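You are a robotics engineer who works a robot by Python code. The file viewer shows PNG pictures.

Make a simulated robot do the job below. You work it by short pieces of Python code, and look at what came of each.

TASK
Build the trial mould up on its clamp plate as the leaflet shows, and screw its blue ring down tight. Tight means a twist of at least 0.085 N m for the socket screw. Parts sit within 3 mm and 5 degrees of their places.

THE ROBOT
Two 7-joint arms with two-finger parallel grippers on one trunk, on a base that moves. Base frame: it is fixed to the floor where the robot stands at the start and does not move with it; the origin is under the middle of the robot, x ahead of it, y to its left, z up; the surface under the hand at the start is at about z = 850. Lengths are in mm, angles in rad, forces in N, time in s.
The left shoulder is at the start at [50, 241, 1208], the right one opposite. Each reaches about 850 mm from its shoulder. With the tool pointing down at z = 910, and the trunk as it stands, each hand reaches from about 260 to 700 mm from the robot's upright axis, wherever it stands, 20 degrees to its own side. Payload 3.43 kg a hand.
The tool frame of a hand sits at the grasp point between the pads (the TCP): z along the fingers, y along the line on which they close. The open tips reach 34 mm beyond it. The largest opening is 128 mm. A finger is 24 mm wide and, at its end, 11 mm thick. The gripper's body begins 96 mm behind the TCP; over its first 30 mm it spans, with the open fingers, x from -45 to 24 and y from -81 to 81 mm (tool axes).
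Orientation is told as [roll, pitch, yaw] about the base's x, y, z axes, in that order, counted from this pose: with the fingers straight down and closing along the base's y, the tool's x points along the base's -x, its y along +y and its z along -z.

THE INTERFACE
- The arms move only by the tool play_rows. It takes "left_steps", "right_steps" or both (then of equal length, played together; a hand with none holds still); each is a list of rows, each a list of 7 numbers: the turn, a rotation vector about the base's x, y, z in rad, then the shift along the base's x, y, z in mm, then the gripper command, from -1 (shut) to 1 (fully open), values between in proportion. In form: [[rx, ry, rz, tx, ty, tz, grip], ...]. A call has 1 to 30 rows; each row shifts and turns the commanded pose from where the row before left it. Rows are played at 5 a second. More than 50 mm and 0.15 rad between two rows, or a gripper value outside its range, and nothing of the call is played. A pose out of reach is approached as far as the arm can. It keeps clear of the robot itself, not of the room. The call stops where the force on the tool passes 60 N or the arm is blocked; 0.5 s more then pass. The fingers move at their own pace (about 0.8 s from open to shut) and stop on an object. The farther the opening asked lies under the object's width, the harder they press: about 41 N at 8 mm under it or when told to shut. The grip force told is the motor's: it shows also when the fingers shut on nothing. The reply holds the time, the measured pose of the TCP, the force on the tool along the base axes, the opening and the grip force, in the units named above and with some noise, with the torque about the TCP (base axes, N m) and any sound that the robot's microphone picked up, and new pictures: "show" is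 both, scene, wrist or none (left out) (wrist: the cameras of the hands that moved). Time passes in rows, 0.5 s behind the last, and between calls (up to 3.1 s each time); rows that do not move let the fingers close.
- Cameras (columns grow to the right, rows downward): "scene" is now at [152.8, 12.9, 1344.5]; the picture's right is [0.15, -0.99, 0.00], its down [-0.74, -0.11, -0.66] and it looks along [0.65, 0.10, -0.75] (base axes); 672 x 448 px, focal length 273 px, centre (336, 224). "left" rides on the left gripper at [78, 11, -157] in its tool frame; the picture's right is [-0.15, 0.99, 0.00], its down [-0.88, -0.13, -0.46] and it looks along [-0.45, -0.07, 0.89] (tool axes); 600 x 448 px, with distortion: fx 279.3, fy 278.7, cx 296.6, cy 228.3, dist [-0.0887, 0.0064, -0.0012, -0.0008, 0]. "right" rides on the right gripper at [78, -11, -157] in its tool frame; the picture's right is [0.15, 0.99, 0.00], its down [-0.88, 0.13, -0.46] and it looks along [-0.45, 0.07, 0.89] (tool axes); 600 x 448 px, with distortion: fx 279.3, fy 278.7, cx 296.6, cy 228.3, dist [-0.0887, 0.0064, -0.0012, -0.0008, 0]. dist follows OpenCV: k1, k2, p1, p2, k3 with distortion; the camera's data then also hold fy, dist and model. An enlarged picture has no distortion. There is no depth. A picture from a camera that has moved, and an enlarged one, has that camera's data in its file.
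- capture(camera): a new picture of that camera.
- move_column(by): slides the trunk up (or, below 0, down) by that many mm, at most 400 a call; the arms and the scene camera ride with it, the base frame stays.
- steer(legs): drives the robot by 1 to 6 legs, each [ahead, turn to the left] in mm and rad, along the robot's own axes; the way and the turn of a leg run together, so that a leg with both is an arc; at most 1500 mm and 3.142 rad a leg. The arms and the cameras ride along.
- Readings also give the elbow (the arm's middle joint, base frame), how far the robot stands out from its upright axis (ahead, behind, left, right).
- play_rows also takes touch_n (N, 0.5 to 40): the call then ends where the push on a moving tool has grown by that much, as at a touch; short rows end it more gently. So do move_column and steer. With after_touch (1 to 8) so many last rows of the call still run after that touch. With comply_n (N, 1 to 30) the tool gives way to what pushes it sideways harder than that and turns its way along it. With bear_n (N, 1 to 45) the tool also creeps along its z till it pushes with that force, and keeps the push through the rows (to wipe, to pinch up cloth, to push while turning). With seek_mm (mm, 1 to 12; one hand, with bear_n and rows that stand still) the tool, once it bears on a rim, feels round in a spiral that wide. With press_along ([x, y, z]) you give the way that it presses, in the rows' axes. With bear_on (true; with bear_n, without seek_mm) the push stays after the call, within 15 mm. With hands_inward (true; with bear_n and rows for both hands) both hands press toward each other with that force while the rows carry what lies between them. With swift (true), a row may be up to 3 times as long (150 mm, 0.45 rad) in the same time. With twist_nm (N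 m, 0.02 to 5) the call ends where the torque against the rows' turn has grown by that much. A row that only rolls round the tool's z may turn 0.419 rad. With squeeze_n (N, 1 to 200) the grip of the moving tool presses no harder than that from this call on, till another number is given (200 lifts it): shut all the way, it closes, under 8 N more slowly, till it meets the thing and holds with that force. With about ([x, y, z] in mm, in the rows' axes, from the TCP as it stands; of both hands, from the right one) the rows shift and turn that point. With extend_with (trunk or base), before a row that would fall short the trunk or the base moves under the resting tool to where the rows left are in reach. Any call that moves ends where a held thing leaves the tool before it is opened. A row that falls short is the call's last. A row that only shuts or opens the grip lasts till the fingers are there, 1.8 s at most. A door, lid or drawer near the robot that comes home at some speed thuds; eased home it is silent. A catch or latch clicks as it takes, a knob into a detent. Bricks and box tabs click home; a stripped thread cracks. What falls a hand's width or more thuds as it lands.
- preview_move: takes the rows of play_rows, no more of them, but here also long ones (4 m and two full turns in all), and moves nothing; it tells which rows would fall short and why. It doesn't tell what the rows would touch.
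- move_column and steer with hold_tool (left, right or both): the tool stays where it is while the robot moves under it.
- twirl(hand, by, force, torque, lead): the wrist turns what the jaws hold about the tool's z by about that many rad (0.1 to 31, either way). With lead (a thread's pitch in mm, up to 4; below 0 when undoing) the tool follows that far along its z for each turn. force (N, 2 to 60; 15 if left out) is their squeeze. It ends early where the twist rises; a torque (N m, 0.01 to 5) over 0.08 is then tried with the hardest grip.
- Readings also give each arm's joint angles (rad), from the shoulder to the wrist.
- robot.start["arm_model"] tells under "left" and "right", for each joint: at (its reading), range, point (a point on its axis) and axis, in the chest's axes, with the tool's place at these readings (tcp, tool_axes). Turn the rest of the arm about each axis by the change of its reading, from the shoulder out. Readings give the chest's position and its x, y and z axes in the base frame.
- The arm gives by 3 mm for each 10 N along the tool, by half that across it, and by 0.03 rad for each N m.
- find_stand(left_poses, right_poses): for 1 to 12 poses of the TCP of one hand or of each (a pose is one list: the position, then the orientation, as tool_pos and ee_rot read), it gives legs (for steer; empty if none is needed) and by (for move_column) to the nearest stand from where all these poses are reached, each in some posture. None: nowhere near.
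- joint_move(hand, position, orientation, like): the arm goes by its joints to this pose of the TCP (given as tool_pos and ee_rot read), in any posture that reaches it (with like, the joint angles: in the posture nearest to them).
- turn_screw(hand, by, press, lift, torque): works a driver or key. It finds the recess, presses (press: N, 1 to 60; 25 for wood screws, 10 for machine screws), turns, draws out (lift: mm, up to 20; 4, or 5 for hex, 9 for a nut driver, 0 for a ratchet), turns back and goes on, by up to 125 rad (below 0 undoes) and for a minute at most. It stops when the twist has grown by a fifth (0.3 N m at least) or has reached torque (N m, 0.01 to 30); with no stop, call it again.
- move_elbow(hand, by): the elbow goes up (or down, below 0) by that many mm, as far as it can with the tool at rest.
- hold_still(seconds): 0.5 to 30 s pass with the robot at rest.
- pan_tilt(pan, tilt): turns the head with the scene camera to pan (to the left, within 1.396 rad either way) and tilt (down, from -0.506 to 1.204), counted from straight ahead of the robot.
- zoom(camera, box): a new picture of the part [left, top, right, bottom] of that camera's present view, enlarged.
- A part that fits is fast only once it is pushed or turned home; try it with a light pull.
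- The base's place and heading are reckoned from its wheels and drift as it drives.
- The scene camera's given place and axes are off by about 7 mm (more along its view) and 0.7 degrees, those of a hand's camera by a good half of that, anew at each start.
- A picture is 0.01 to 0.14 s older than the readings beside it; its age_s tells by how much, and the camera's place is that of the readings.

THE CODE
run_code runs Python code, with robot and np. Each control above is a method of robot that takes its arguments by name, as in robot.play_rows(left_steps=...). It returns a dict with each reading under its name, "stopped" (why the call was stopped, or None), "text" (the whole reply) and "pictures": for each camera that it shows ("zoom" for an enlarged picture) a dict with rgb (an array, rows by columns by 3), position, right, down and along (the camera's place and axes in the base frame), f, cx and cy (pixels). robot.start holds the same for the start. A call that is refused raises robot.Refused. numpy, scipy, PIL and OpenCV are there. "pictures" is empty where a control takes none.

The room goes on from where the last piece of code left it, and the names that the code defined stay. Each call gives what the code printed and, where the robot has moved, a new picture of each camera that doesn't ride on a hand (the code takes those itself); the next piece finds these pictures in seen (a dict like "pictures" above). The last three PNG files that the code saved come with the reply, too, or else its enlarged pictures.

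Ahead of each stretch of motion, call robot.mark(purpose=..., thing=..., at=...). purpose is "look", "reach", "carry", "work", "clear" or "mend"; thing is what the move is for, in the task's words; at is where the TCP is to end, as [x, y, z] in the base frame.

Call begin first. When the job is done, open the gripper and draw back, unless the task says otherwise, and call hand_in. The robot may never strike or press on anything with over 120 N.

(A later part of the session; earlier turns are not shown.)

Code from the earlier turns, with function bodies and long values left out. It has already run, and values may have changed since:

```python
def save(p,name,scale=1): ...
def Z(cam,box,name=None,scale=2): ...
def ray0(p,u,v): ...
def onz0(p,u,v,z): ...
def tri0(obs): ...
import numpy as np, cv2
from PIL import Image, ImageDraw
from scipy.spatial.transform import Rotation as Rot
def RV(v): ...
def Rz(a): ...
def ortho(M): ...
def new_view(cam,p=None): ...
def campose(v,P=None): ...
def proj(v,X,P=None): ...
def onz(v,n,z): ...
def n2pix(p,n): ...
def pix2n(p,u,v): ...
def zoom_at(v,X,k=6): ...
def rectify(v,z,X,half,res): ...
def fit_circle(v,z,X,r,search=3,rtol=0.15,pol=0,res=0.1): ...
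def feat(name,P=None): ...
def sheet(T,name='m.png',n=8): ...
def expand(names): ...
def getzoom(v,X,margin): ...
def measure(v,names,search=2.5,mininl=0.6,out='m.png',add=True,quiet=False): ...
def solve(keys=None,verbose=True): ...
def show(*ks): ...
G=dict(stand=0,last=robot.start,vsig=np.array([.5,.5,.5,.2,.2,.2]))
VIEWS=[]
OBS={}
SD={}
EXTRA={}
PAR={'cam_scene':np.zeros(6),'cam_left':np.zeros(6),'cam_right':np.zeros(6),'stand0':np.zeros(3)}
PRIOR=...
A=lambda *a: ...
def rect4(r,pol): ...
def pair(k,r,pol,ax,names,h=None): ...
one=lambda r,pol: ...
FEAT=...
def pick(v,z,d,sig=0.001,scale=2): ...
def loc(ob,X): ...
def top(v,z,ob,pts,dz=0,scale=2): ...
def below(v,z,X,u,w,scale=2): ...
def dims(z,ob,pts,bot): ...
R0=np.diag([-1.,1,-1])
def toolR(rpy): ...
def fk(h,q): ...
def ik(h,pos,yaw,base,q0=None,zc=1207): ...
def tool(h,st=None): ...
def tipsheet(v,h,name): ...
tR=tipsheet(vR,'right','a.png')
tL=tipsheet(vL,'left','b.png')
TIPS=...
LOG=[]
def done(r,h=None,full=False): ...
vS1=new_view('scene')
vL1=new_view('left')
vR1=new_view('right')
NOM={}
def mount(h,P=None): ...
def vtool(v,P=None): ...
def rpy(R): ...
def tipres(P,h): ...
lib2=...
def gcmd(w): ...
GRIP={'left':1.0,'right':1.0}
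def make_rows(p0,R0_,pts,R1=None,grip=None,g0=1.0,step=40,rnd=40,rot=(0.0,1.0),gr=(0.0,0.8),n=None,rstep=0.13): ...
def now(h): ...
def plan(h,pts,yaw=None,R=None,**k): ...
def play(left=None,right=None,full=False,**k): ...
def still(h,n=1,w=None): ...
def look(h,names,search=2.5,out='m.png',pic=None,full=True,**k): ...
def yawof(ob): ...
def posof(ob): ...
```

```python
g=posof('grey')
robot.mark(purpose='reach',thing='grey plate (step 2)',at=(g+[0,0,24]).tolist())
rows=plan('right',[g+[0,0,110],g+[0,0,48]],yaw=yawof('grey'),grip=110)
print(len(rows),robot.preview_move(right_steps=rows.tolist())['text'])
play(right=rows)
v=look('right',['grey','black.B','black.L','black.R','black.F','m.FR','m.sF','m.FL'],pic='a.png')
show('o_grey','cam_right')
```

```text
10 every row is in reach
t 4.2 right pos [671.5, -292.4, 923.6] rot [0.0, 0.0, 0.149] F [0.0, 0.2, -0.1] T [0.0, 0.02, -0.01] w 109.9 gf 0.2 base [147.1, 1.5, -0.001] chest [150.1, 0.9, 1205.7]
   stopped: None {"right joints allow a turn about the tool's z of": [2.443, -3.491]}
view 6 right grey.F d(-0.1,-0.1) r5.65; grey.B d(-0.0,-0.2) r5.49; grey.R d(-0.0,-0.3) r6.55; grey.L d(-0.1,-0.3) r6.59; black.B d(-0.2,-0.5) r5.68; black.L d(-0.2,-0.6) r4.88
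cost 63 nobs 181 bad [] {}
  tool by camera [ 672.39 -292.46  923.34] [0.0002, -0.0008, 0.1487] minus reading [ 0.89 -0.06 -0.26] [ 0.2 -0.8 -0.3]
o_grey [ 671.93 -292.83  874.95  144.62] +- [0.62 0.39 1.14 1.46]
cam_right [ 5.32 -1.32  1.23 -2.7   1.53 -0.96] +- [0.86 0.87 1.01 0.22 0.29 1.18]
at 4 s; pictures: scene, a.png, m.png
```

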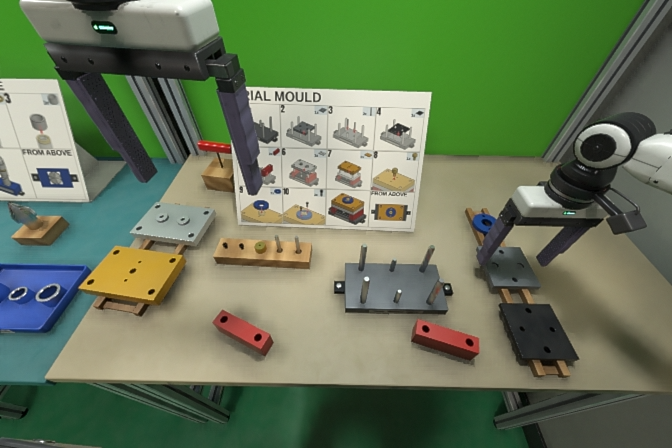

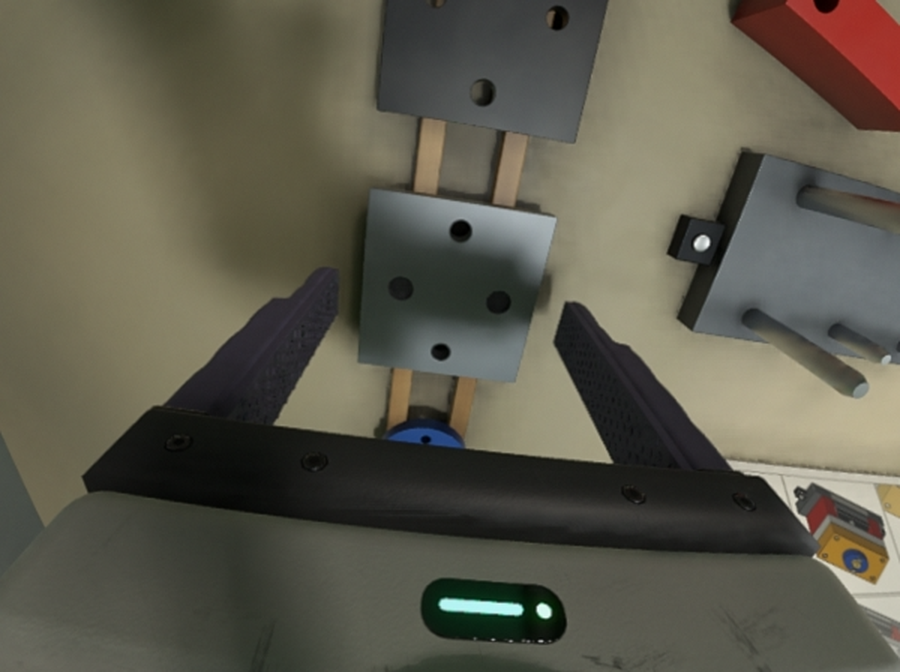

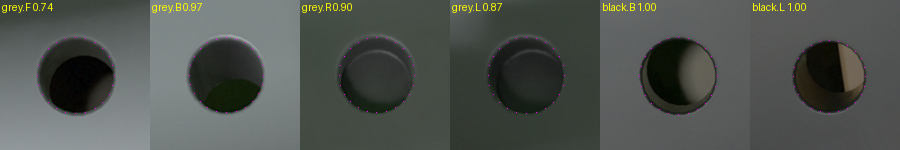

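```python
lib3=r'''
def objR(q): return (RV(np.r_[q[4:6],0]*1e-3) if len(q)>4 else np.eye(3))@Rz(q[3]*1e-3)
def feat(name,P=None):
    P=P or PAR; ob,f=name.split('.'); q=P['o_'+ob]
    return q[:3]+objR(q)@np.array(FEAT[ob.split('#')[0]][f][0](P),float)
HELD={}
def hold(h,ob,v=None):
    p,R=vtool(v) if v else now(h); q=PAR['o_'+ob]; HELD[h]=(ob.split('#')[0],R.T@(q[:3]-p),R.T@objR(q))
    print('  in hand',ob,HELD[h][1],np.round(1e3*Rot.from_matrix(R0@HELD[h][2]).as_euler('zyx')[::-1],1))
def inst(ob,p,R=None,yaw=0,tilt=None):
    n='%s#%d'%(ob,sum(k.startswith('o_'+ob+'#') for k in PAR)+1)
    if R is not None: y,b,a=Rot.from_matrix(R).as_euler('zyx')
    else: y,b,a=yaw,0,0
    q=np.r_[p,1e3*y,1e3*a,1e3*b] if tilt else np.r_[p,1e3*y]
    PAR['o_'+n]=q; PRIOR['o_'+n]=(q.copy(),np.array([5,5,5,100]+([tilt]*2 if tilt else []),float)); return n
def held_inst(h,tilt=20):
    p,R=now(h); ob,hp,hR=HELD[h]; return inst(ob,p+R@hp,R@hR,tilt=tilt)
def tool_for(h,p,yaw):
    ob,hp,hR=HELD[h]; R=Rz(yaw)@hR.T; return np.array(p,float)-R@hp,R
def mpt(x,y,z):
    q=PAR['o_m']; return q[:3]+Rz(q[3]*1e-3)@np.array([x,y,z],float)
def mloc(X):
    q=PAR['o_m']; return Rz(q[3]*1e-3).T@(np.array(X)-q[:3])
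def rel(n):
    q=PAR['o_'+n]; print('  ',n,'in mould frame',mloc(q[:3]),'yaw %.1f'%(q[3]-PAR['o_m'][3]),'tilt',q[4:],'+-',SD['o_'+n][3:])
def looks(d,search=2.5,pic=None,**k):
    T=[];vs={}
    for c,names in d.items():
        vs[c]=v=new_view(c); T+=measure(v,names,search=search,out=None,**k)
    if pic: save(vs[pic]['pic'],'a.png',1.5)
    sheet(T); solve()
    for h,v in vs.items():
        if h!='scene':
            p,R=vtool(v); p2,R2=tool(h); print('  tool',h,p,np.round(rpy(R),4).tolist(),'minus reading',p-p2,np.round(1e3*(rpy(R)-rpy(R2)),1))
    return vs
'''
open('lib3.py','w').write(lib3);exec(lib3)
g=posof('grey')
rows=plan('right',[g+[0,0,24.5]],yaw=yawof('grey'),n=3)
play(right=np.r_[rows,still('right',1,0)])
n=inst('grey',posof('grey'),yaw=yawof('grey'),tilt=5)
vs=looks({'right':[n,'black.B','black.L','m.BR','m.sB'],'scene':[n+'.F',n+'.R','m.FL','m.FR','black.F']})
show('o_'+n);hold('right',n)
```

```text
t 6.3 right pos [670.9, -293.5, 900.2] rot [-0.002, 0.001, 0.139] F [0.7, -0.5, 0.0] T [-0.01, 0.03, -0.02] w 91.7 gf 40.8 base [147.1, 1.5, -0.001] chest [150.1, 0.9, 1205.7]
   stopped: None {"right joints allow a turn about the tool's z of": [2.443, -3.491]}
view 7 right grey#1.F d(-0.5,1.0) r5.64; grey#1.B d(-0.2,0.7) r5.52; grey#1.R d(-0.5,0.6) r6.58; grey#1.L d(-0.4,0.8) r6.60; black.B d(-0.9,0.6) r5.71; black.L d(-1.1,0.7) r4.94
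view 8 scene grey#1.F d(-0.2,0.3) r5.37; grey#1.R d(-0.3,0.4) r6.50; m.FL d(-0.1,0.1) r4.07; m.FR d(-0.1,0.1) r4.02; black.F d(-0.2,0.1) r5.43
cost 77 nobs 192 bad [] {}
  tool right [ 672.02 -292.53  899.96] [-0.0019, -0.0001, 0.1384] minus reading [ 1.12  0.97 -0.24] [ 0.1 -1.1 -0.6]
o_grey#1 [ 671.75 -292.55  875.07  139.79   -4.42    1.54] +- [0.56 0.35 1.11 1.61 3.25 2.97]
  in hand grey#1 [ 0.27  0.05 24.88] [-2.3  2.2  1.4]
at 6 s; pictures: scene, m.png
```

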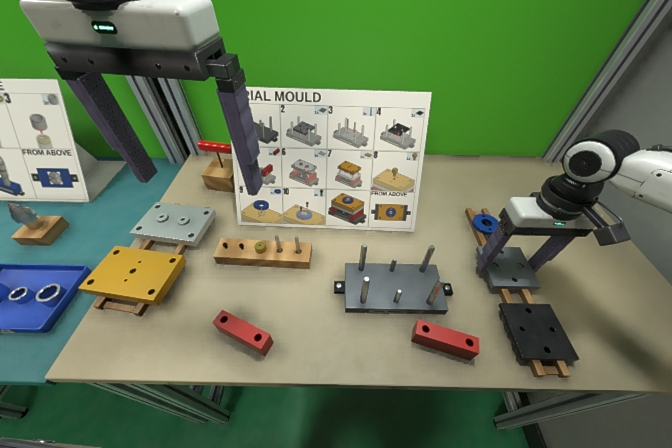

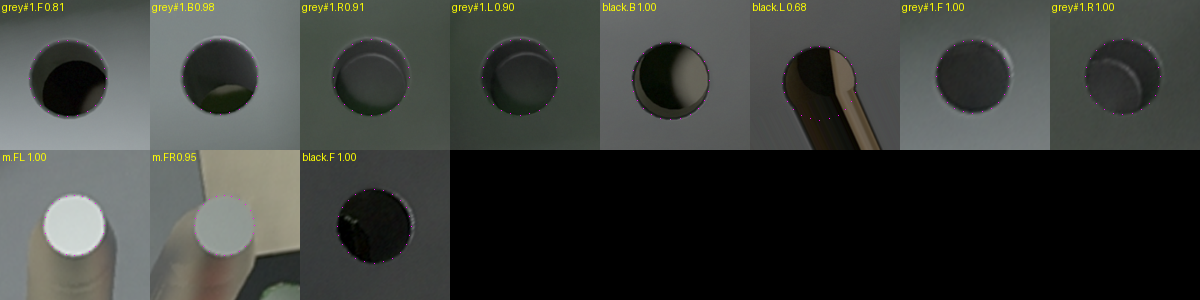

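```python
del OBS[(7,'black.L')]
_gz=getzoom
def getzoom(v,X,margin):
    z=_gz(v,X,margin)
    if z is None: return None
    uv=n2pix(z,proj(v,X+(margin-1.5)*np.array([[1,0,0],[0,-1,0],[-1,0,0],[0,1,0]]))); H,W=z['rgb'].shape[:2]
    return z if uv.min()>0 and uv[:,0].max()<W and uv[:,1].max()<H else None
p,R=tool_for('right',mpt(0,0,-41+6+11),yawof('m'))
p0=now('right')[0]
robot.mark(purpose='carry',thing='grey plate onto the short guide pins (step 2)',at=(p+[0,0,-45]).tolist())
rows=plan('right',[[p0[0],p0[1],1022],[p[0],p[1],1022],p],yaw=yawof('m')-0.004,rnd=[80,30],step=35)
print(len(rows),robot.preview_move(right_steps=rows.tolist())['text'])
play(right=rows)
n=held_inst('right')
vs=looks({'right':[n,'m.FL','m.FR'],'scene':[n+'.F',n+'.R','m.FL','m.FR','m.BL','black.F','red1']},pic='right')
rel(n);hold('right',n)
```

```text
14 every row is in reach
t 9.7 right pos [589.8, -64.8, 947.8] rot [-0.002, 0.001, 0.139] F [0.9, -0.3, -8.0] T [-0.02, -0.02, 0.02] w 91.9 gf 40.7 base [147.1, 1.5, -0.001] chest [151.2, 0.4, 1207.8]
   stopped: None {"right joints allow a turn about the tool's z of": [1.745, -4.014]}
view 9 right grey#2.F d(0.1,-0.1) r5.51; grey#2.B d(0.4,0.2) r5.53; grey#2.R d(0.1,-0.1) r6.51; grey#2.L d(0.0,-0.0) r6.55; m.FL d(-1.1,0.4) r4.03; m.FR d(-1.0,-0.0) r4.00
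view 10 scene grey#2.F d(1.1,-0.3) r5.42; grey#2.R d(1.1,-0.1) r6.51; m.FL d(0.0,0.0) r3.99; m.FR d(0.0,0.1) r3.95; m.BL d(0.0,-0.0) r4.02; black.F d(-0.1,-0.1) r5.42; red1.F d(0.1,0.1) r6.48; red1.B d(0.1,0.0) r6.48
cost 88 nobs 205 bad [] {}
  tool right [590.73 -65.04 947.75] [-0.0, -0.0012, 0.1405] minus reading [ 0.93 -0.24 -0.05] [ 2.  -2.2  1.5]
   grey#2 in mould frame [ -0.65  -1.49 -24.89] yaw -1.3 tilt [-2.41  1.26] +- [1.6  4.01 4.65]
  in hand grey#2 [ 0.18  0.05 25.13] [-2.2  2.8  3. ]
at 10 s; pictures: scene, a.png, m.png
```

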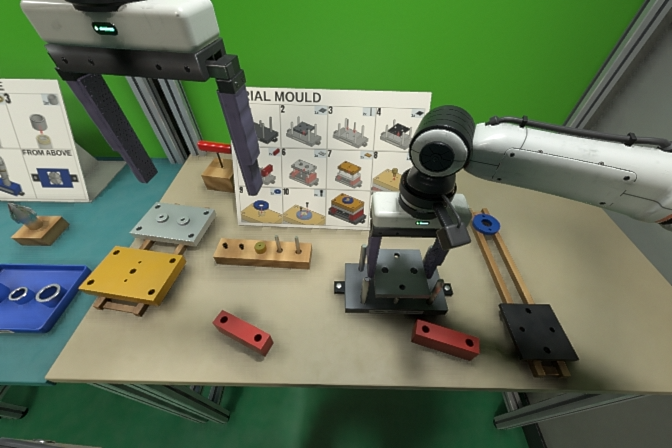

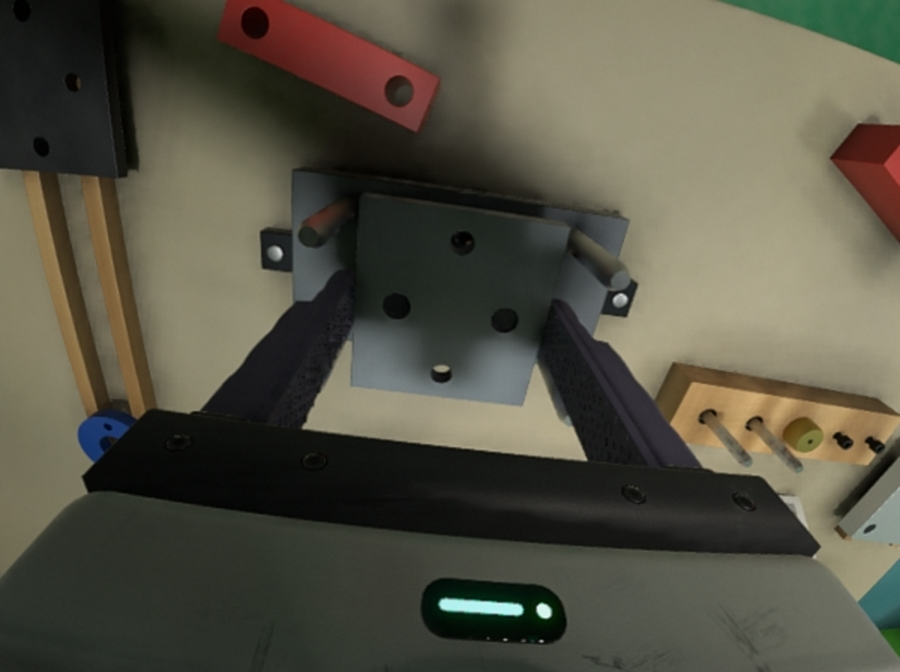

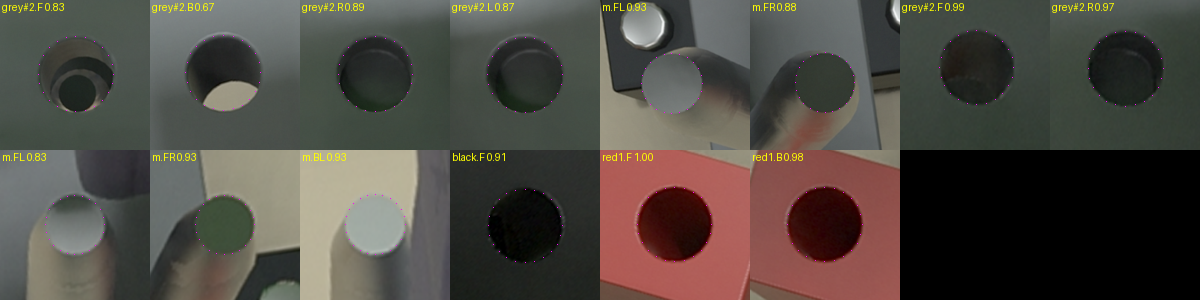

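```python
def down_rows(h,corr,fast,slow,dyaw=0,fs=5,ss=1.2,first=3,rv=None):
    r=[np.r_[(0,0,dyaw) if rv is None else rv,corr[0],corr[1],-first,GRIP[h]]]
    k=int(np.ceil((fast-first)/fs))
    if k>0: r+=[np.r_[0,0,0,0,0,-(fast-first)/k,GRIP[h]]]*k
    k=int(np.ceil(slow/ss)); r+=[np.r_[0,0,0,0,0,-slow/k,GRIP[h]]]*k if k else []
    return np.array(r)
c=mpt(0,0,0)-posof(n)
r=play(right=down_rows('right',c,40,8),touch_n=7,full=True)
```

```text
t: 13.3
left_tool_pos: [536.4, 211.9, 1163.0]
left_ee_rot: [-0.001, -0.001, 0.004]
left_wrist_force: [1.0, -0.1, -0.3]
left_ft_torque: [-0.04, 0.0, 0.0]
left_grip_width: 128.0
left_finger_force: 0.1
left_joint angles: [2.019, 0.848, -1.484, 1.895, 2.002, -1.864, 1.126]
left_elbow: [395.6, 460.9, 1304.1]
right_tool_pos: [591.2, -62.7, 903.9]
right_ee_rot: [0.0, 0.001, 0.139]
right_wrist_force: [-0.6, -0.5, -5.1]
right_ft_torque: [-0.12, -0.08, 0.05]
right_grip_width: 91.9
right_finger_force: 41.2
right_joint angles: [1.447, 0.407, -1.623, 1.693, 1.443, -1.485, 1.157]
right_elbow: [490.4, -344.7, 1168.7]
right joints allow a turn about the tool's z of: [1.92, -4.014]
trunk travel left (down, up): [-378.0, 23.0]
robot x, y, heading: [147.1, 1.5, -0.001]
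stands out: [488.0, 280.0, 523.0, 402.0]
chest position: [151.0, 0.4, 1207.8]
chest axes: [[1.0, 0.0011, -0.0003], [-0.0011, 1.0, 0.0001], [0.0003, -0.0001, 1.0]]
head pan, tilt: [0.154, 0.846]
stopped in row 15 (right hand): the force on the tool changed by as much as was asked; the commanded pose now lies on the row's line, as far along as the tool got
at 13 s; pictures: scene
```

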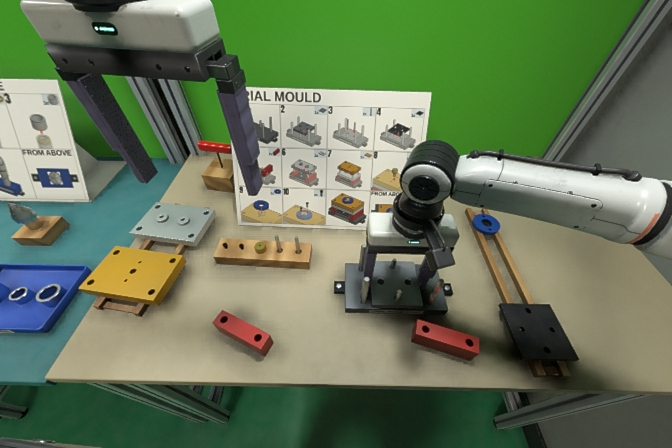

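```python
G['bias_right']=A(1,0.2,-0.2);G['bias_left']=A(0.5,0.2,0)
p0=now('right')[0];b=posof('black');q=posof('pin2')
robot.mark(purpose='clear',thing='grey plate (step 2)',at=[p0[0],p0[1],1015])
play(right=still('right',1,110))
robot.mark(purpose='reach',thing='first ejector pin (step 3), right hand on to the black plate',at=(q+[0,0,10]).tolist())
rr=plan('right',[[p0[0],p0[1],1020],[b[0],b[1],1020],b+[0,0,50]],yaw=yawof('black')-0.003,rnd=[30,90])
rl=plan('left',[q+[0,0,100],q+[0,0,46]],yaw=0.12,grip=26,n=len(rr),gr=(0,0.6))
print(len(rr),len(rl),robot.preview_move(right_steps=rr.tolist(),left_steps=rl.tolist())['text'])
play(left=rl,right=rr)
ng=inst('grey',mpt(0,0,-68.5),yaw=yawof('m'))
vs=looks({'left':['pin2','red1','m.FL','m.sF','m.FR'],'right':['black','red2'],'scene':[ng,'m','black.F','red1']},pic='left')
rel(ng);show('o_pin2','o_black')
```

```text
t 14.1 right pos [591.0, -61.0, 905.1] rot [0.0, -0.001, 0.139] F [0.0, 0.5, 0.4] T [0.01, -0.03, -0.01] w 110.0 gf 0.1 base [147.1, 1.5, -0.001] chest [150.7, 0.5, 1207.9]
   stopped: None {'left_mean force': [-0.12, 0.3, 0.21], 'right_mean force': [0.33, -0.56, -2.14], "right joints allow a turn about the tool's z of": [1.92, -4.014]}
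13 13 every row is in reach
t 17.1 left pos [631.3, 136.9, 969.4] rot [0.003, -0.002, 0.115] F [0.9, 0.4, 0.0] T [-0.02, -0.01, 0.04] w 25.8 gf 0.0 base [147.1, 1.5, -0.001] chest [149.3, -0.9, 1207.3]
t 17.1 right pos [539.7, -312.6, 920.9] rot [0.003, 0.003, 0.149] F [-0.7, 0.0, 0.4] T [0.01, -0.01, 0.02] w 110.0 gf 0.1 base [147.1, 1.5, -0.001] chest [149.3, -0.9, 1207.3]
   stopped: None {"left joints allow a turn about the tool's z of": [4.189, -1.745], "right joints allow a turn about the tool's z of": [2.269, -3.665]}
view 11 left pin2.C d(-0.9,-0.1) r2.77; m.FL d(-0.7,0.4) r4.00; m.sF d(-0.8,0.3) r3.02
view 12 right black.F d(1.3,-0.4) r5.49; black.B d(1.2,-0.6) r5.58; black.R d(1.1,-0.4) r4.79; black.L d(1.2,-0.6) r4.89; red2.F d(1.2,-0.6) r6.54; red2.B d(1.2,-1.0) r6.46
view 13 scene grey#3.F d(1.0,0.1) r5.77; grey#3.B d(1.3,0.1) r5.72; grey#3.R d(1.0,0.3) r6.73; grey#3.L d(1.0,0.4) r6.73; m.FL d(0.1,0.0) r4.09; m.FR d(0.0,0.1) r4.02; m.BL d(0.0,0.0) r4.01; m.BR d(0.0,0.1) r3.98; m.sF d(0.0,0.1) r3.06; m.sB d(0.1,0.1) r3.01; black.F d(0.0,-0.0) r5.35; red1.F d(0.1,0.1) r6.47; red1.B d(0.1,0.0) r6.46
cost 107 nobs 227 bad [] {}
  tool left [632.69 137.86 969.67] [0.0001, -0.0021, 0.1166] minus reading [1.39 0.96 0.27] [-2.9 -0.1  1.6]
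  tool right [ 540.13 -313.04  921.86] [0.0035, 0.0021, 0.1481] minus reading [ 0.43 -0.44  0.96] [ 0.5 -0.9 -0.9]
   grey#3 in mould frame [  0.27   0.42 -67.29] yaw 0.2 tilt [] +- [3.42]
o_pin2 [632.75 137.61 924.88   0.  ] +- [  0.51   0.28   1.03 300.  ]
o_black [ 543.17 -311.52  872.07  145.4 ] +- [0.5  0.28 1.02 1.12]
at 17 s; pictures: scene, a.png, m.png
```

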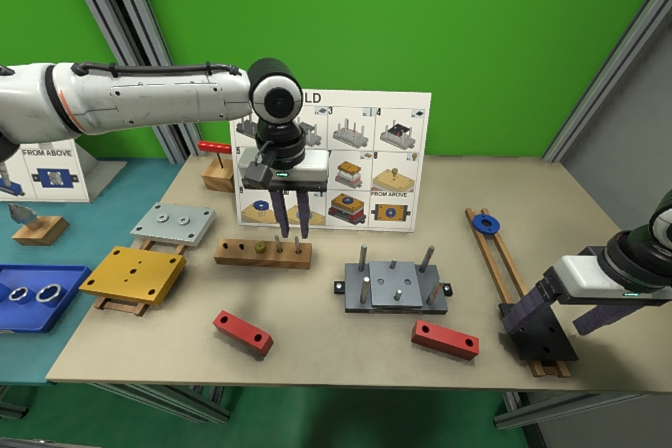

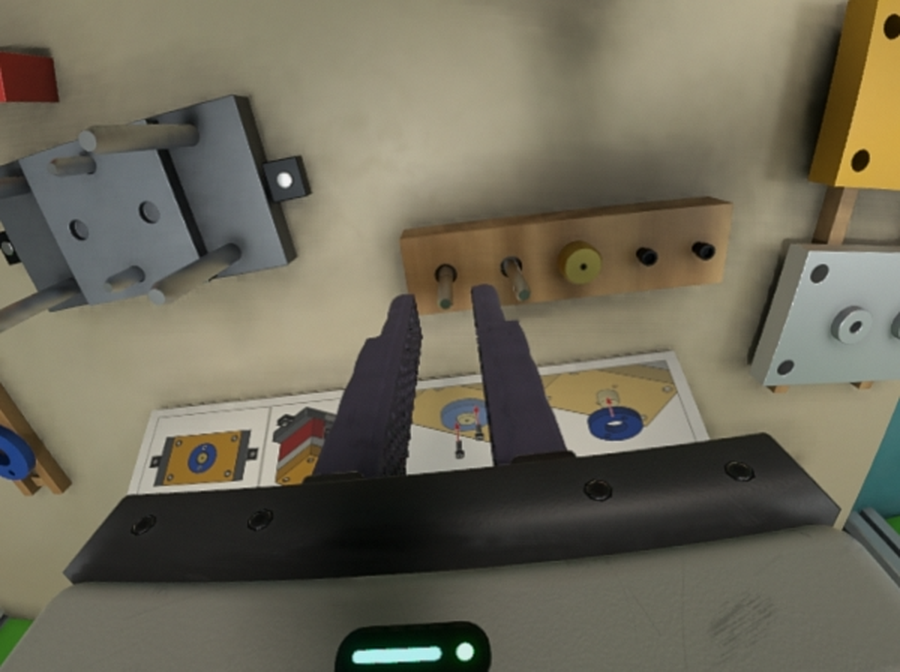

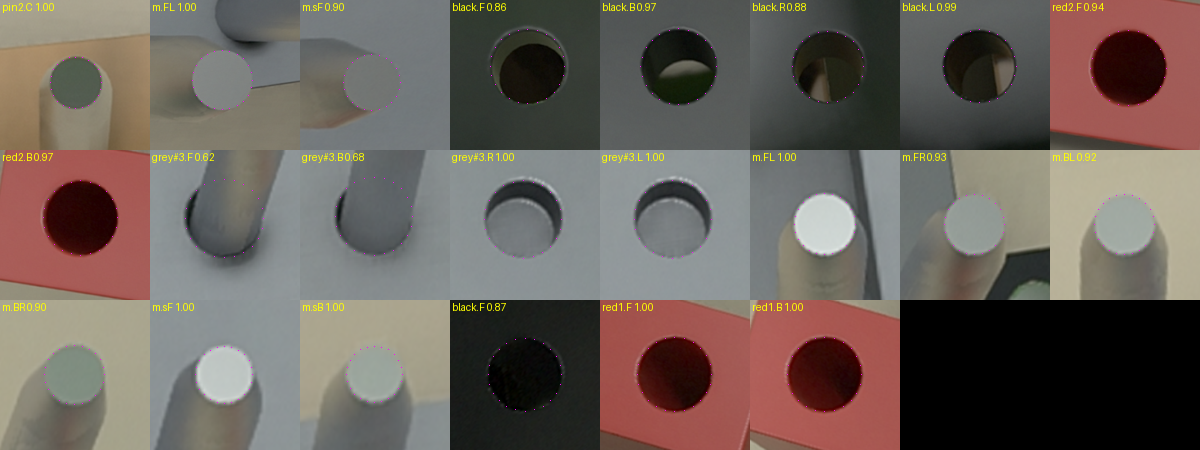

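```python
for f in 'FB': OBS.pop((13,ng+'.'+f))
v=vs['left'];measure(v,[ng+'.L',ng+'.R','m.BL','m.sB','pin1','bush','sc1','sc2','core.FR','core.BR','yel.BR'],out='a.png');solve();rel(ng);print(vtool(v)[0],rpy(vtool(v)[1])*1e3);show('o_pin2','cam_left')
def overlay(v,X,pts=(),k=6,name='b.png',scale=2,gamma=0.7,lines=()):
    z=zoom_at(v,X,k);im=Image.fromarray((255*(z['rgb']/255.)**gamma).astype(np.uint8));im=im.resize((im.width*scale,im.height*scale),Image.LANCZOS);D=ImageDraw.Draw(im)
    for P_ in pts:
        u,w=n2pix(z,proj(v,P_))*scale;D.ellipse([u-1.2,w-1.2,u+.8,w+.8],fill=(255,0,255))
    im.save(name);return z
def circ(C,r,n=24): return [np.array(C)+[r*np.cos(a),r*np.sin(a),0] for a in np.linspace(0,2*np.pi,n,endpoint=False)]
p,R=vtool(v);q=posof('pin2');t=PAR['tip'];w=G['last']['left_grip_width']
z=overlay(v,q-[0,0,12],[p+R@A(i*t[0],j*(w/2+t[1]-64),t[2]) for i in(-1,1) for j in(-1,1)]+circ([q[0],q[1],876.5],6.7)+circ([q[0],q[1],870.5],6,12))
```

```text
view 11 left grey#3.L d(0.0,0.1) r6.71; grey#3.R d(0.0,-0.0) r6.67; m.BL d(-0.0,0.0) r4.01; m.sB d(-0.1,-0.0) r3.01; pin1.C d(0.0,0.0) r2.80; bush.C d(0.0,0.1) r2.00; bush.O d(-0.0,-0.0) r10.48; sc1.C d(-0.1,0.1) r4.71; sc2.C d(-0.1,0.1) r4.71; core.FR d(0.0,-0.2) r6.56; core.BR d(-0.0,-0.2) r6.48; yel.BR d(0.0,-0.1) r6.32
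cost 113 nobs 237 bad [] {}
   grey#3 in mould frame [  0.3    0.45 -67.33] yaw -0.1 tilt [] +- [1.61]
[632.67 137.83 969.68] [  0.48  -2.19 116.76]
o_pin2 [632.75 137.61 924.86   0.  ] +- [  0.5    0.27   1.03 300.  ]
cam_left [ 3.04 -2.76 -9.37  0.19 -1.92  2.98] +- [0.72 0.74 0.9  0.2  0.26 1.07]
at 17 s; pictures: a.png, b.png
```

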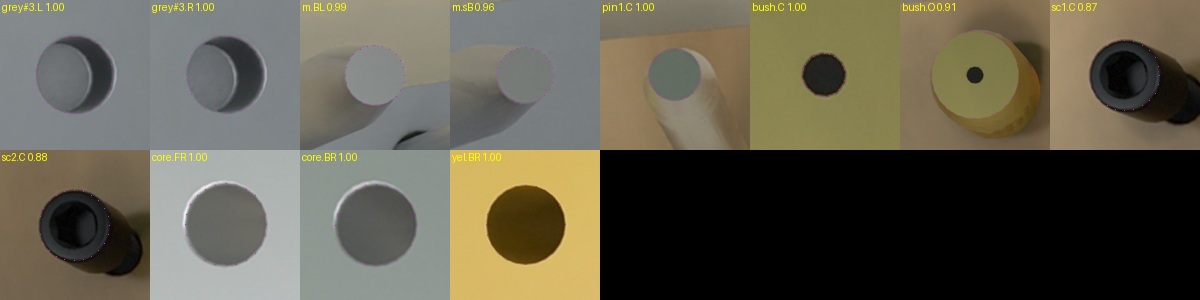

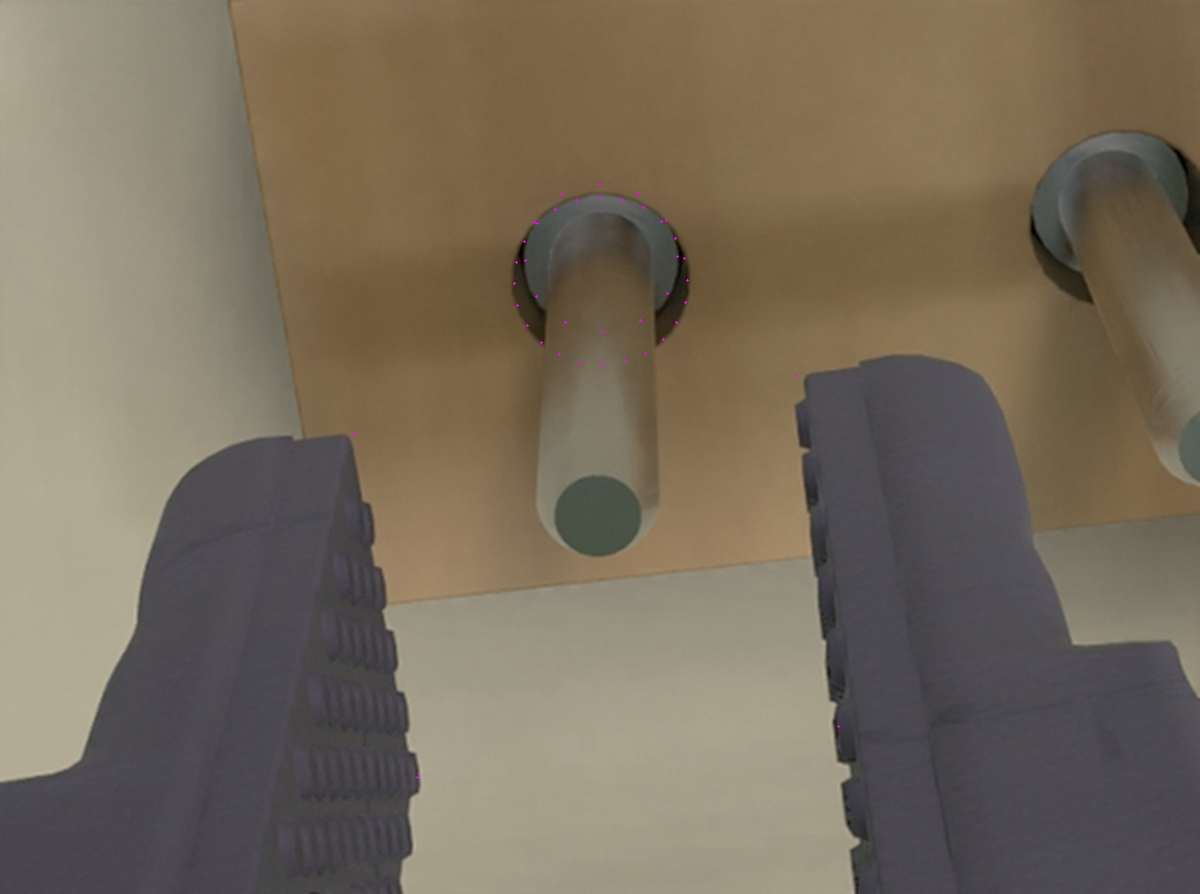

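```python
for h in TIPS: TIPS[h]=[t if len(t)==4 else t+(128,) for t in TIPS[h]]
TIPS['left']+=[(pix2n(z,349/2,435/2),1,-1,25.9),(pix2n(z,804/2,375/2),1,1,25.9)]
def tipres(P,h):
    o,R=mount(h,P);t=P['tip'];r=[]
    for n,i,j,w in TIPS[h]:
        c=(A(i*t[0],j*(t[1]-64+w/2),t[2])-o)@R;r+=list((c[:2]/c[2]-n)/0.0012)
    return np.array(r)
solve();show('tip','cam_left','cam_right')
q=posof('pin2')
rows=plan('left',[q+[0,0,9]],n=4)
play(left=np.r_[rows,still('left',1,0)],squeeze_n=30)
n=inst('pin2',q)
PRIOR['o_'+n]=(PAR['o_'+n].copy(),A(3,3,.1,100))
vs=looks({'left':[n,'m.FL','m.sF','m.sB','m.BL',ng+'.L','bush','sc1','sc2']})
print(posof(n)-posof('pin2'));hold('left',n)
v=vs['left'];q=posof(n);z=overlay(v,q-[0,0,25],circ(q,2.8,12)+circ([q[0],q[1],871],6,12))
```

```text
cost 115 nobs 237 bad [] {}
tip [11.65 64.71 33.82] +- [0.09 0.18 0.39]
cam_left [ 3.04 -2.73 -9.38  0.17 -1.87  2.15] +- [0.72 0.73 0.89 0.18 0.25 0.74]
cam_right [ 5.23 -0.52  0.76 -2.88  1.55 -1.71] +- [0.76 0.76 0.86 0.21 0.27 0.73]
t 19.5 left pos [631.9, 138.0, 936.6] rot [0.003, -0.002, 0.115] F [-0.1, 0.3, 0.1] T [0.06, 0.05, 0.02] w 6.2 gf 37.4 base [147.1, 1.5, -0.001] chest [149.2, -0.9, 1207.3]
   stopped: None {"left joints allow a turn about the tool's z of": [4.189, -1.745]}
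view 14 left pin2#1.C d(0.6,0.8) r2.82; m.FL d(0.2,0.6) r4.01; m.sB d(0.3,0.7) r3.02; m.BL d(0.4,0.6) r4.02; grey#3.L d(0.3,0.7) r6.70; bush.C d(0.6,1.1) r2.01; bush.O d(0.6,1.0) r10.50; sc1.C d(0.7,1.3) r4.72; sc2.C d(0.6,1.2) r4.72
cost 120 nobs 246 bad [] {}
  tool left [632.79 137.63 935.6 ] [0.0002, -0.0015, 0.1161] minus reading [ 0.89 -0.37 -1.  ] [-2.8  0.5  1.1]
[ 0.03 -0.09 -0.01]
  in hand pin2#1 [ 0.24 -0.01  9.98] [  -0.2    1.5 -116.1]
at 20 s; pictures: scene, m.png, b.png
```

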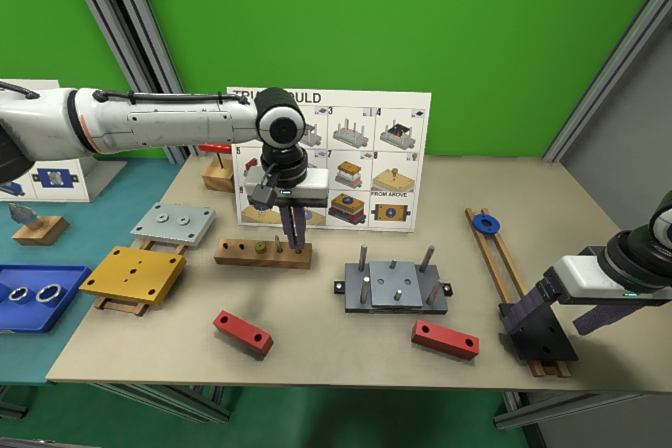

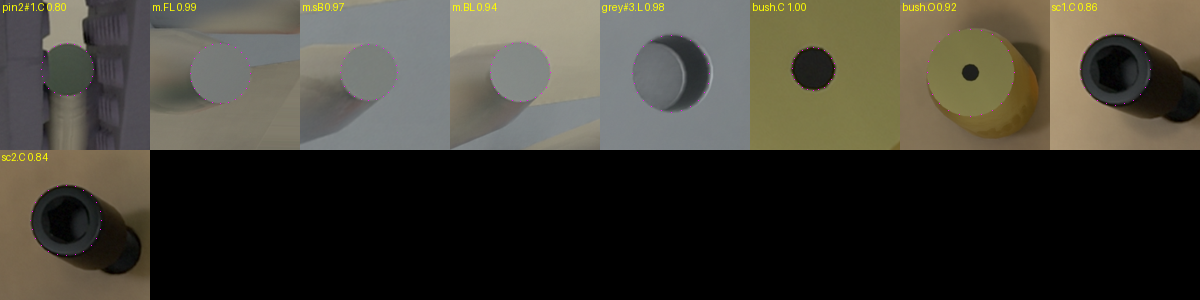

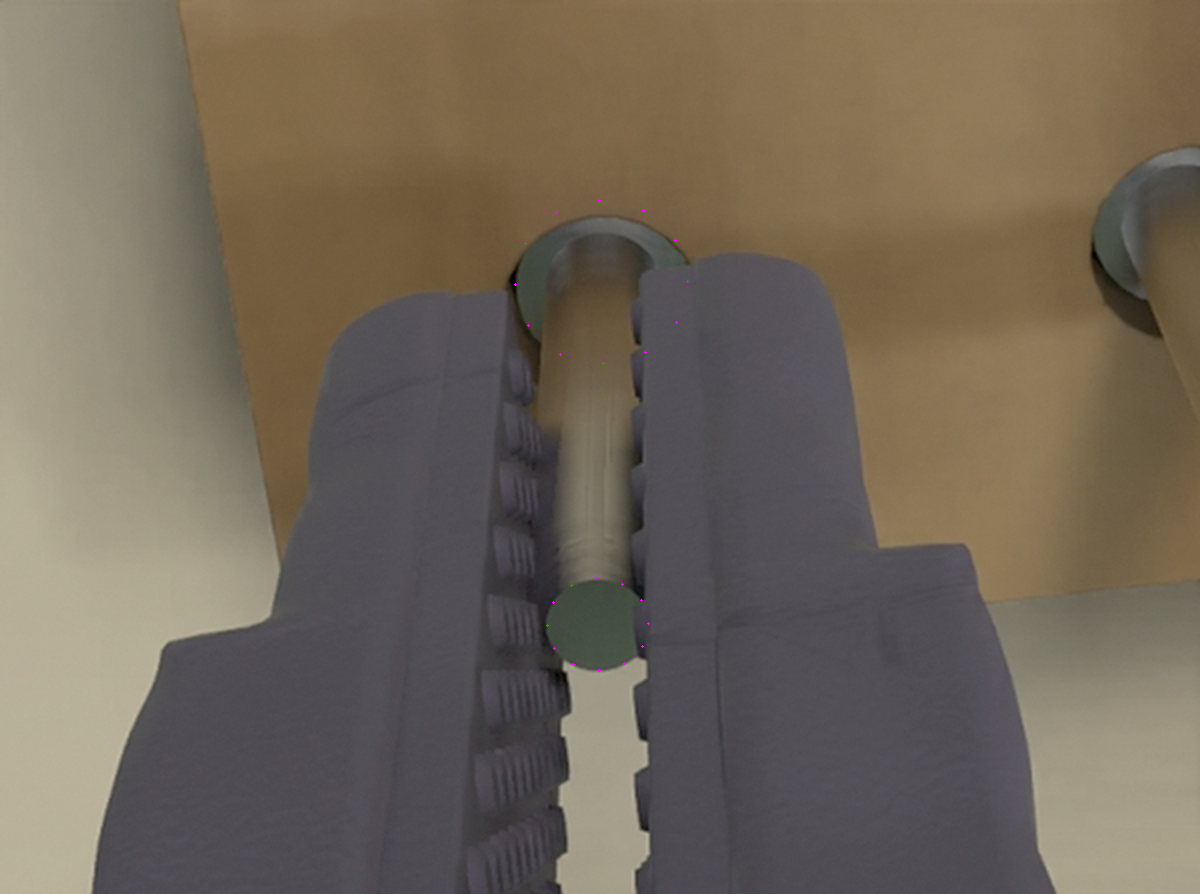

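```python
G['bias_left']=A(1,0.2,-0.2)
def goal_pt(h,X,Rt):
    return np.array(X)-Rt@HELD[h][1]
p0,Rn=now('left');hole=feat(ng+'.R');p=goal_pt('left',hole+[0,0,65],Rn)
robot.mark(purpose='carry',thing='first ejector pin into the grey plate (step 3)',at=(p+[0,0,-11]).tolist())
rows=plan('left',[[p0[0],p0[1],1050],[p[0],p[1],1050],p],rnd=[70,45],step=38)
print(len(rows),robot.preview_move(left_steps=rows.tolist())['text'])
play(left=rows)
p,R=now('left');n=inst('pin2',p+R@HELD['left'][1])
vs=looks({'left':['m',ng+'.L']},pic='left');v=vs['left']
p,R=vtool(v);q=p+R@HELD['left'][1];ax=R@HELD['left'][2][:,2];PAR['o_'+n][:3]=q;measure(v,[n],add=False,out=None)
hole=feat(ng+'.R');print('top',q-hole,'head',q-59*ax-hole)
z=overlay(v,q-[0,0,45],circ(q,2.8,12)+circ(q-54*ax,6,12)+circ(hole,6.7))
```

```text
13 every row is in reach
t 22.6 left pos [593.3, -89.4, 954.6] rot [-0.001, -0.001, 0.118] F [0.0, 0.4, -0.5] T [-0.03, 0.01, 0.01] w 6.1 gf 37.3 base [147.1, 1.5, -0.001] chest [150.5, -0.0, 1203.7]
   stopped: None {"left joints allow a turn about the tool's z of": [4.363, -1.571]}
view 15 left m.FL d(-0.9,-1.8) r3.99; m.FR d(-1.1,-1.1) r3.98; m.BL d(-1.2,-1.9) r3.99; m.sF d(-0.9,-1.4) r2.99; m.sB d(-1.1,-1.5) r3.03; grey#3.L d(-0.7,-1.4) r6.65
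cost 135 nobs 252 bad [] {}
  tool left [593.   -88.93 953.83] [-0.0012, -0.0007, 0.1173] minus reading [-0.3   0.47 -0.77] [-0.2  0.3 -0.7]
view 15 left pin2#2.C d(0.1,0.0) r2.80
top [-1.97 -0.26 63.  ] head [-2.01 -0.34  4.  ]
at 23 s; pictures: scene, a.png, m.png, b.png
```

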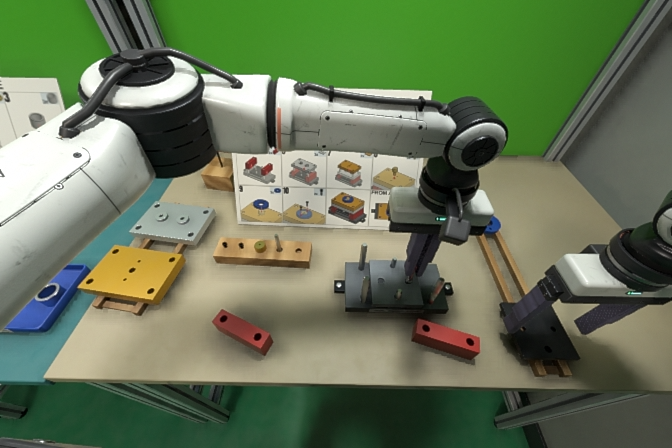

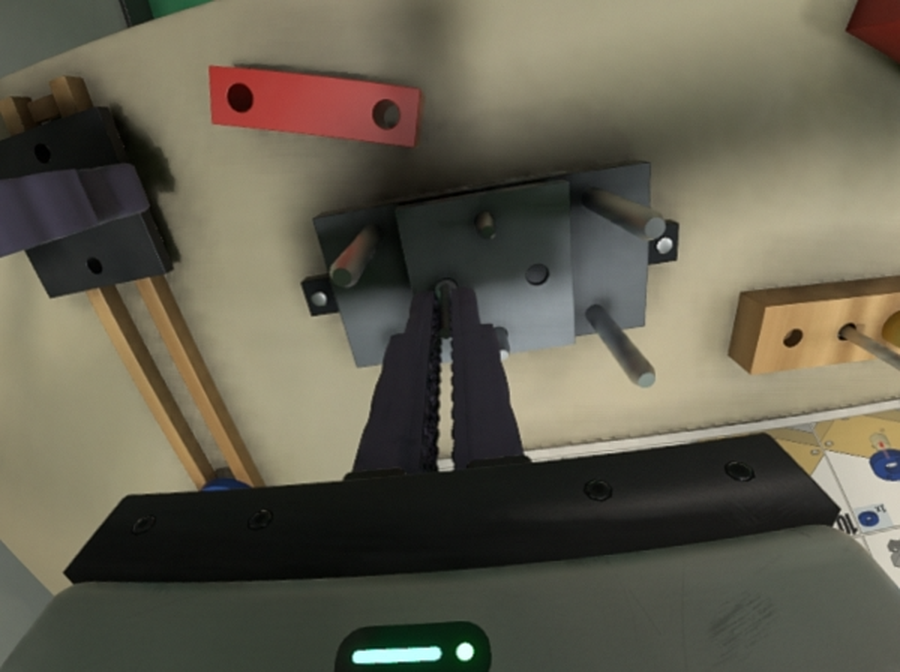

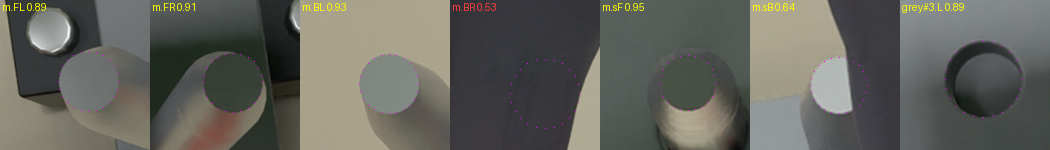

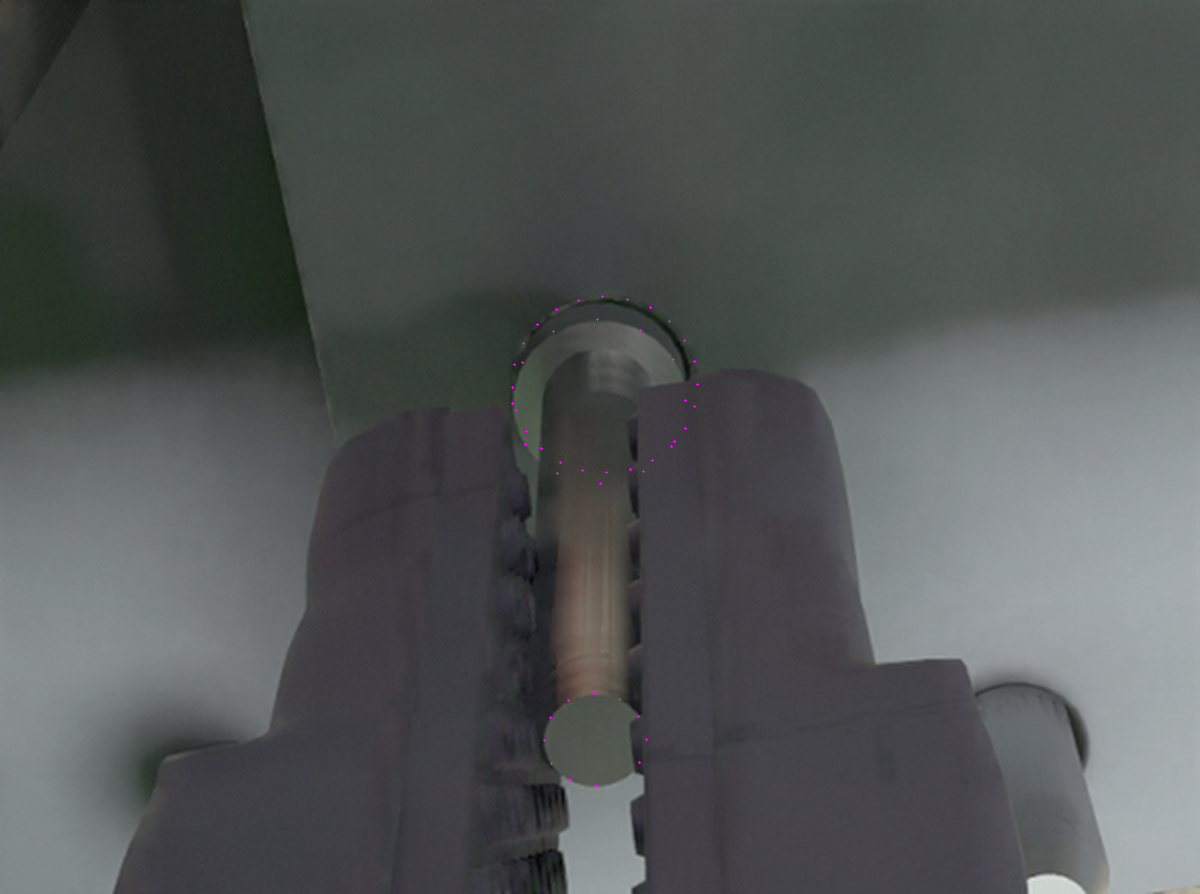

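```python
def pincheck(hole,names,pic=True):
    v=new_view('left');measure(v,names,quiet=True,out=None);solve(verbose=False)
    p,R=vtool(v);q=p+R@HELD['left'][1];ax=R@HELD['left'][2][:,2];H=feat(hole)
    print('tool',p,'top',q-H,'head',q-59*ax-H)
    if pic: overlay(v,q-[0,0,45],circ(q,2.8,12)+circ(q-54*ax,6,12)+circ(H,6.7),scale=1)
    return q-59*ax-H
MN=['m.FL','m.FR','m.BL','m.sF',ng+'.L']
e=pincheck(ng+'.R',MN,False)
play(left=[[0,0,0,-e[0],-e[1],-(e[2]-1.8),-1]])
e=pincheck(ng+'.R',MN)
```

```text
tool [592.93 -89.06 953.72] top [-1.97 -0.27 62.91] head [-2.   -0.35  3.91]
t 23.2 left pos [595.2, -89.2, 952.7] rot [-0.001, -0.001, 0.118] F [0.0, 0.3, 0.0] T [-0.01, 0.0, -0.03] w 6.1 gf 37.3 base [147.1, 1.5, -0.001] chest [150.5, -0.1, 1203.7]
   stopped: None {"left joints allow a turn about the tool's z of": [4.363, -1.571]}
tool [596.17 -89.64 952.59] top [ 1.21 -0.93 61.74] head [ 1.12 -1.02  2.74]
at 23 s; pictures: scene, b.png
```

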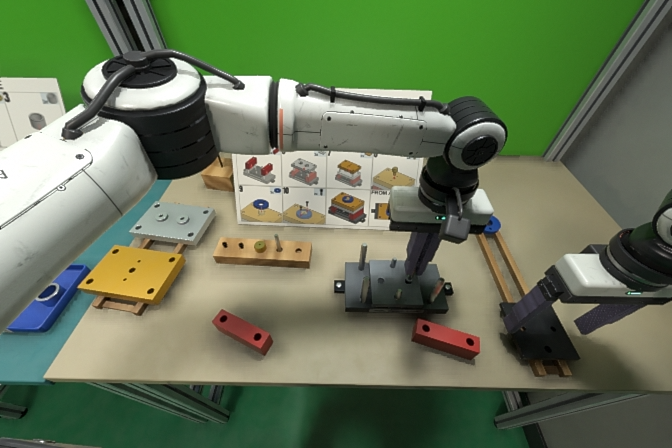

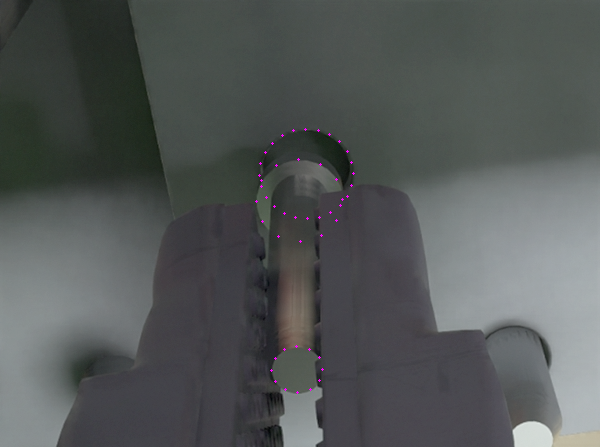

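```python
for i in range(2):
    e=pincheck(ng+'.R',MN,i==1);v=VIEWS[-1];print(v['pos'],v['pic']['age_s'],PAR['v%d'%v['id']])
for v in VIEWS[15:18]: print(v['pos'],v['pic']['age_s'],PAR['v%d'%v['id']],rpy(vtool(v)[1])*1e3)
for l in LOG[-2:]: print(list(l['left_joint angles']),l['left_elbow'])
```

```text
tool [596.21 -89.58 952.63] top [ 1.2  -0.93 61.77] head [ 1.1  -0.99  2.77]
[ 518.1  -86.5 1110.1] 0.042 [ 0.22  0.12 -0.68 -0.77 -0.52  0.25]
tool [596.24 -89.52 952.67] top [ 1.19 -0.91 61.8 ] head [ 1.11 -0.97  2.8 ]
[ 518.1  -86.5 1110.1] 0.042 [-0.04  0.08 -0.56 -0.7  -0.52  0.23]
[ 513.6  -87.6 1109.9] 0.027 [ 0.7   0.19  0.01  1.26  1.07 -0.48] [ -1.15  -0.88 116.84]
[ 513.6  -87.6 1109.9] 0.027 [ 0.67  0.26  0.03  1.25  1.07 -0.48] [ -1.09  -0.92 116.85]
[ 518.1  -86.5 1110.1] 0.042 [ 0.08 -0.3  -0.9  -0.62 -0.49  0.19] [ -1.14   0.17 118.09]
[1.653, -0.079, -1.721, 1.281, 1.695, -1.442, 1.463] [508.2, 198.1, 1225.5]
[1.649, -0.084, -1.723, 1.265, 1.693, -1.443, 1.452] [508.1, 196.7, 1224.9]
at 23 s; pictures: b.png
```

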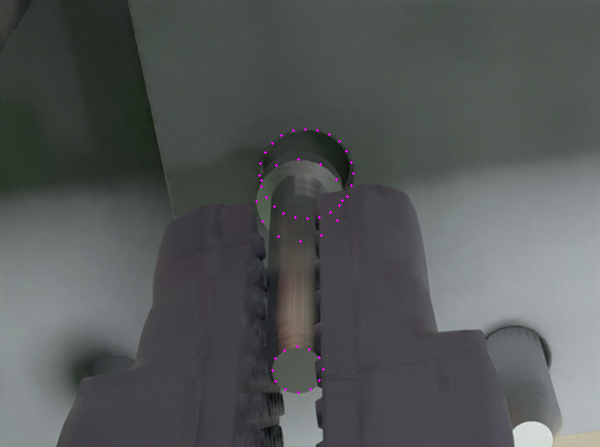

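```python
play(left=[[0,0,0,-0.55,0.4,-0.8,-1]]*2+[[0,0,0,0,0,0,-1]])
e=pincheck(ng+'.R',MN)
print(list(LOG[-1]['left_joint angles']))
```

```text
t 23.9 left pos [593.8, -88.1, 951.1] rot [-0.001, -0.001, 0.118] F [-0.1, -0.3, -0.1] T [0.0, 0.0, -0.01] w 6.1 gf 37.0 base [147.1, 1.5, -0.001] chest [150.5, -0.0, 1203.7]
   stopped: None {"left joints allow a turn about the tool's z of": [4.363, -1.571]}
tool [594.66 -88.06 951.04] top [-0.4   0.58 60.19] head [-0.39  0.43  1.19]
[1.646, -0.077, -1.724, 1.278, 1.689, -1.438, 1.457]
at 24 s; pictures: scene, b.png
```

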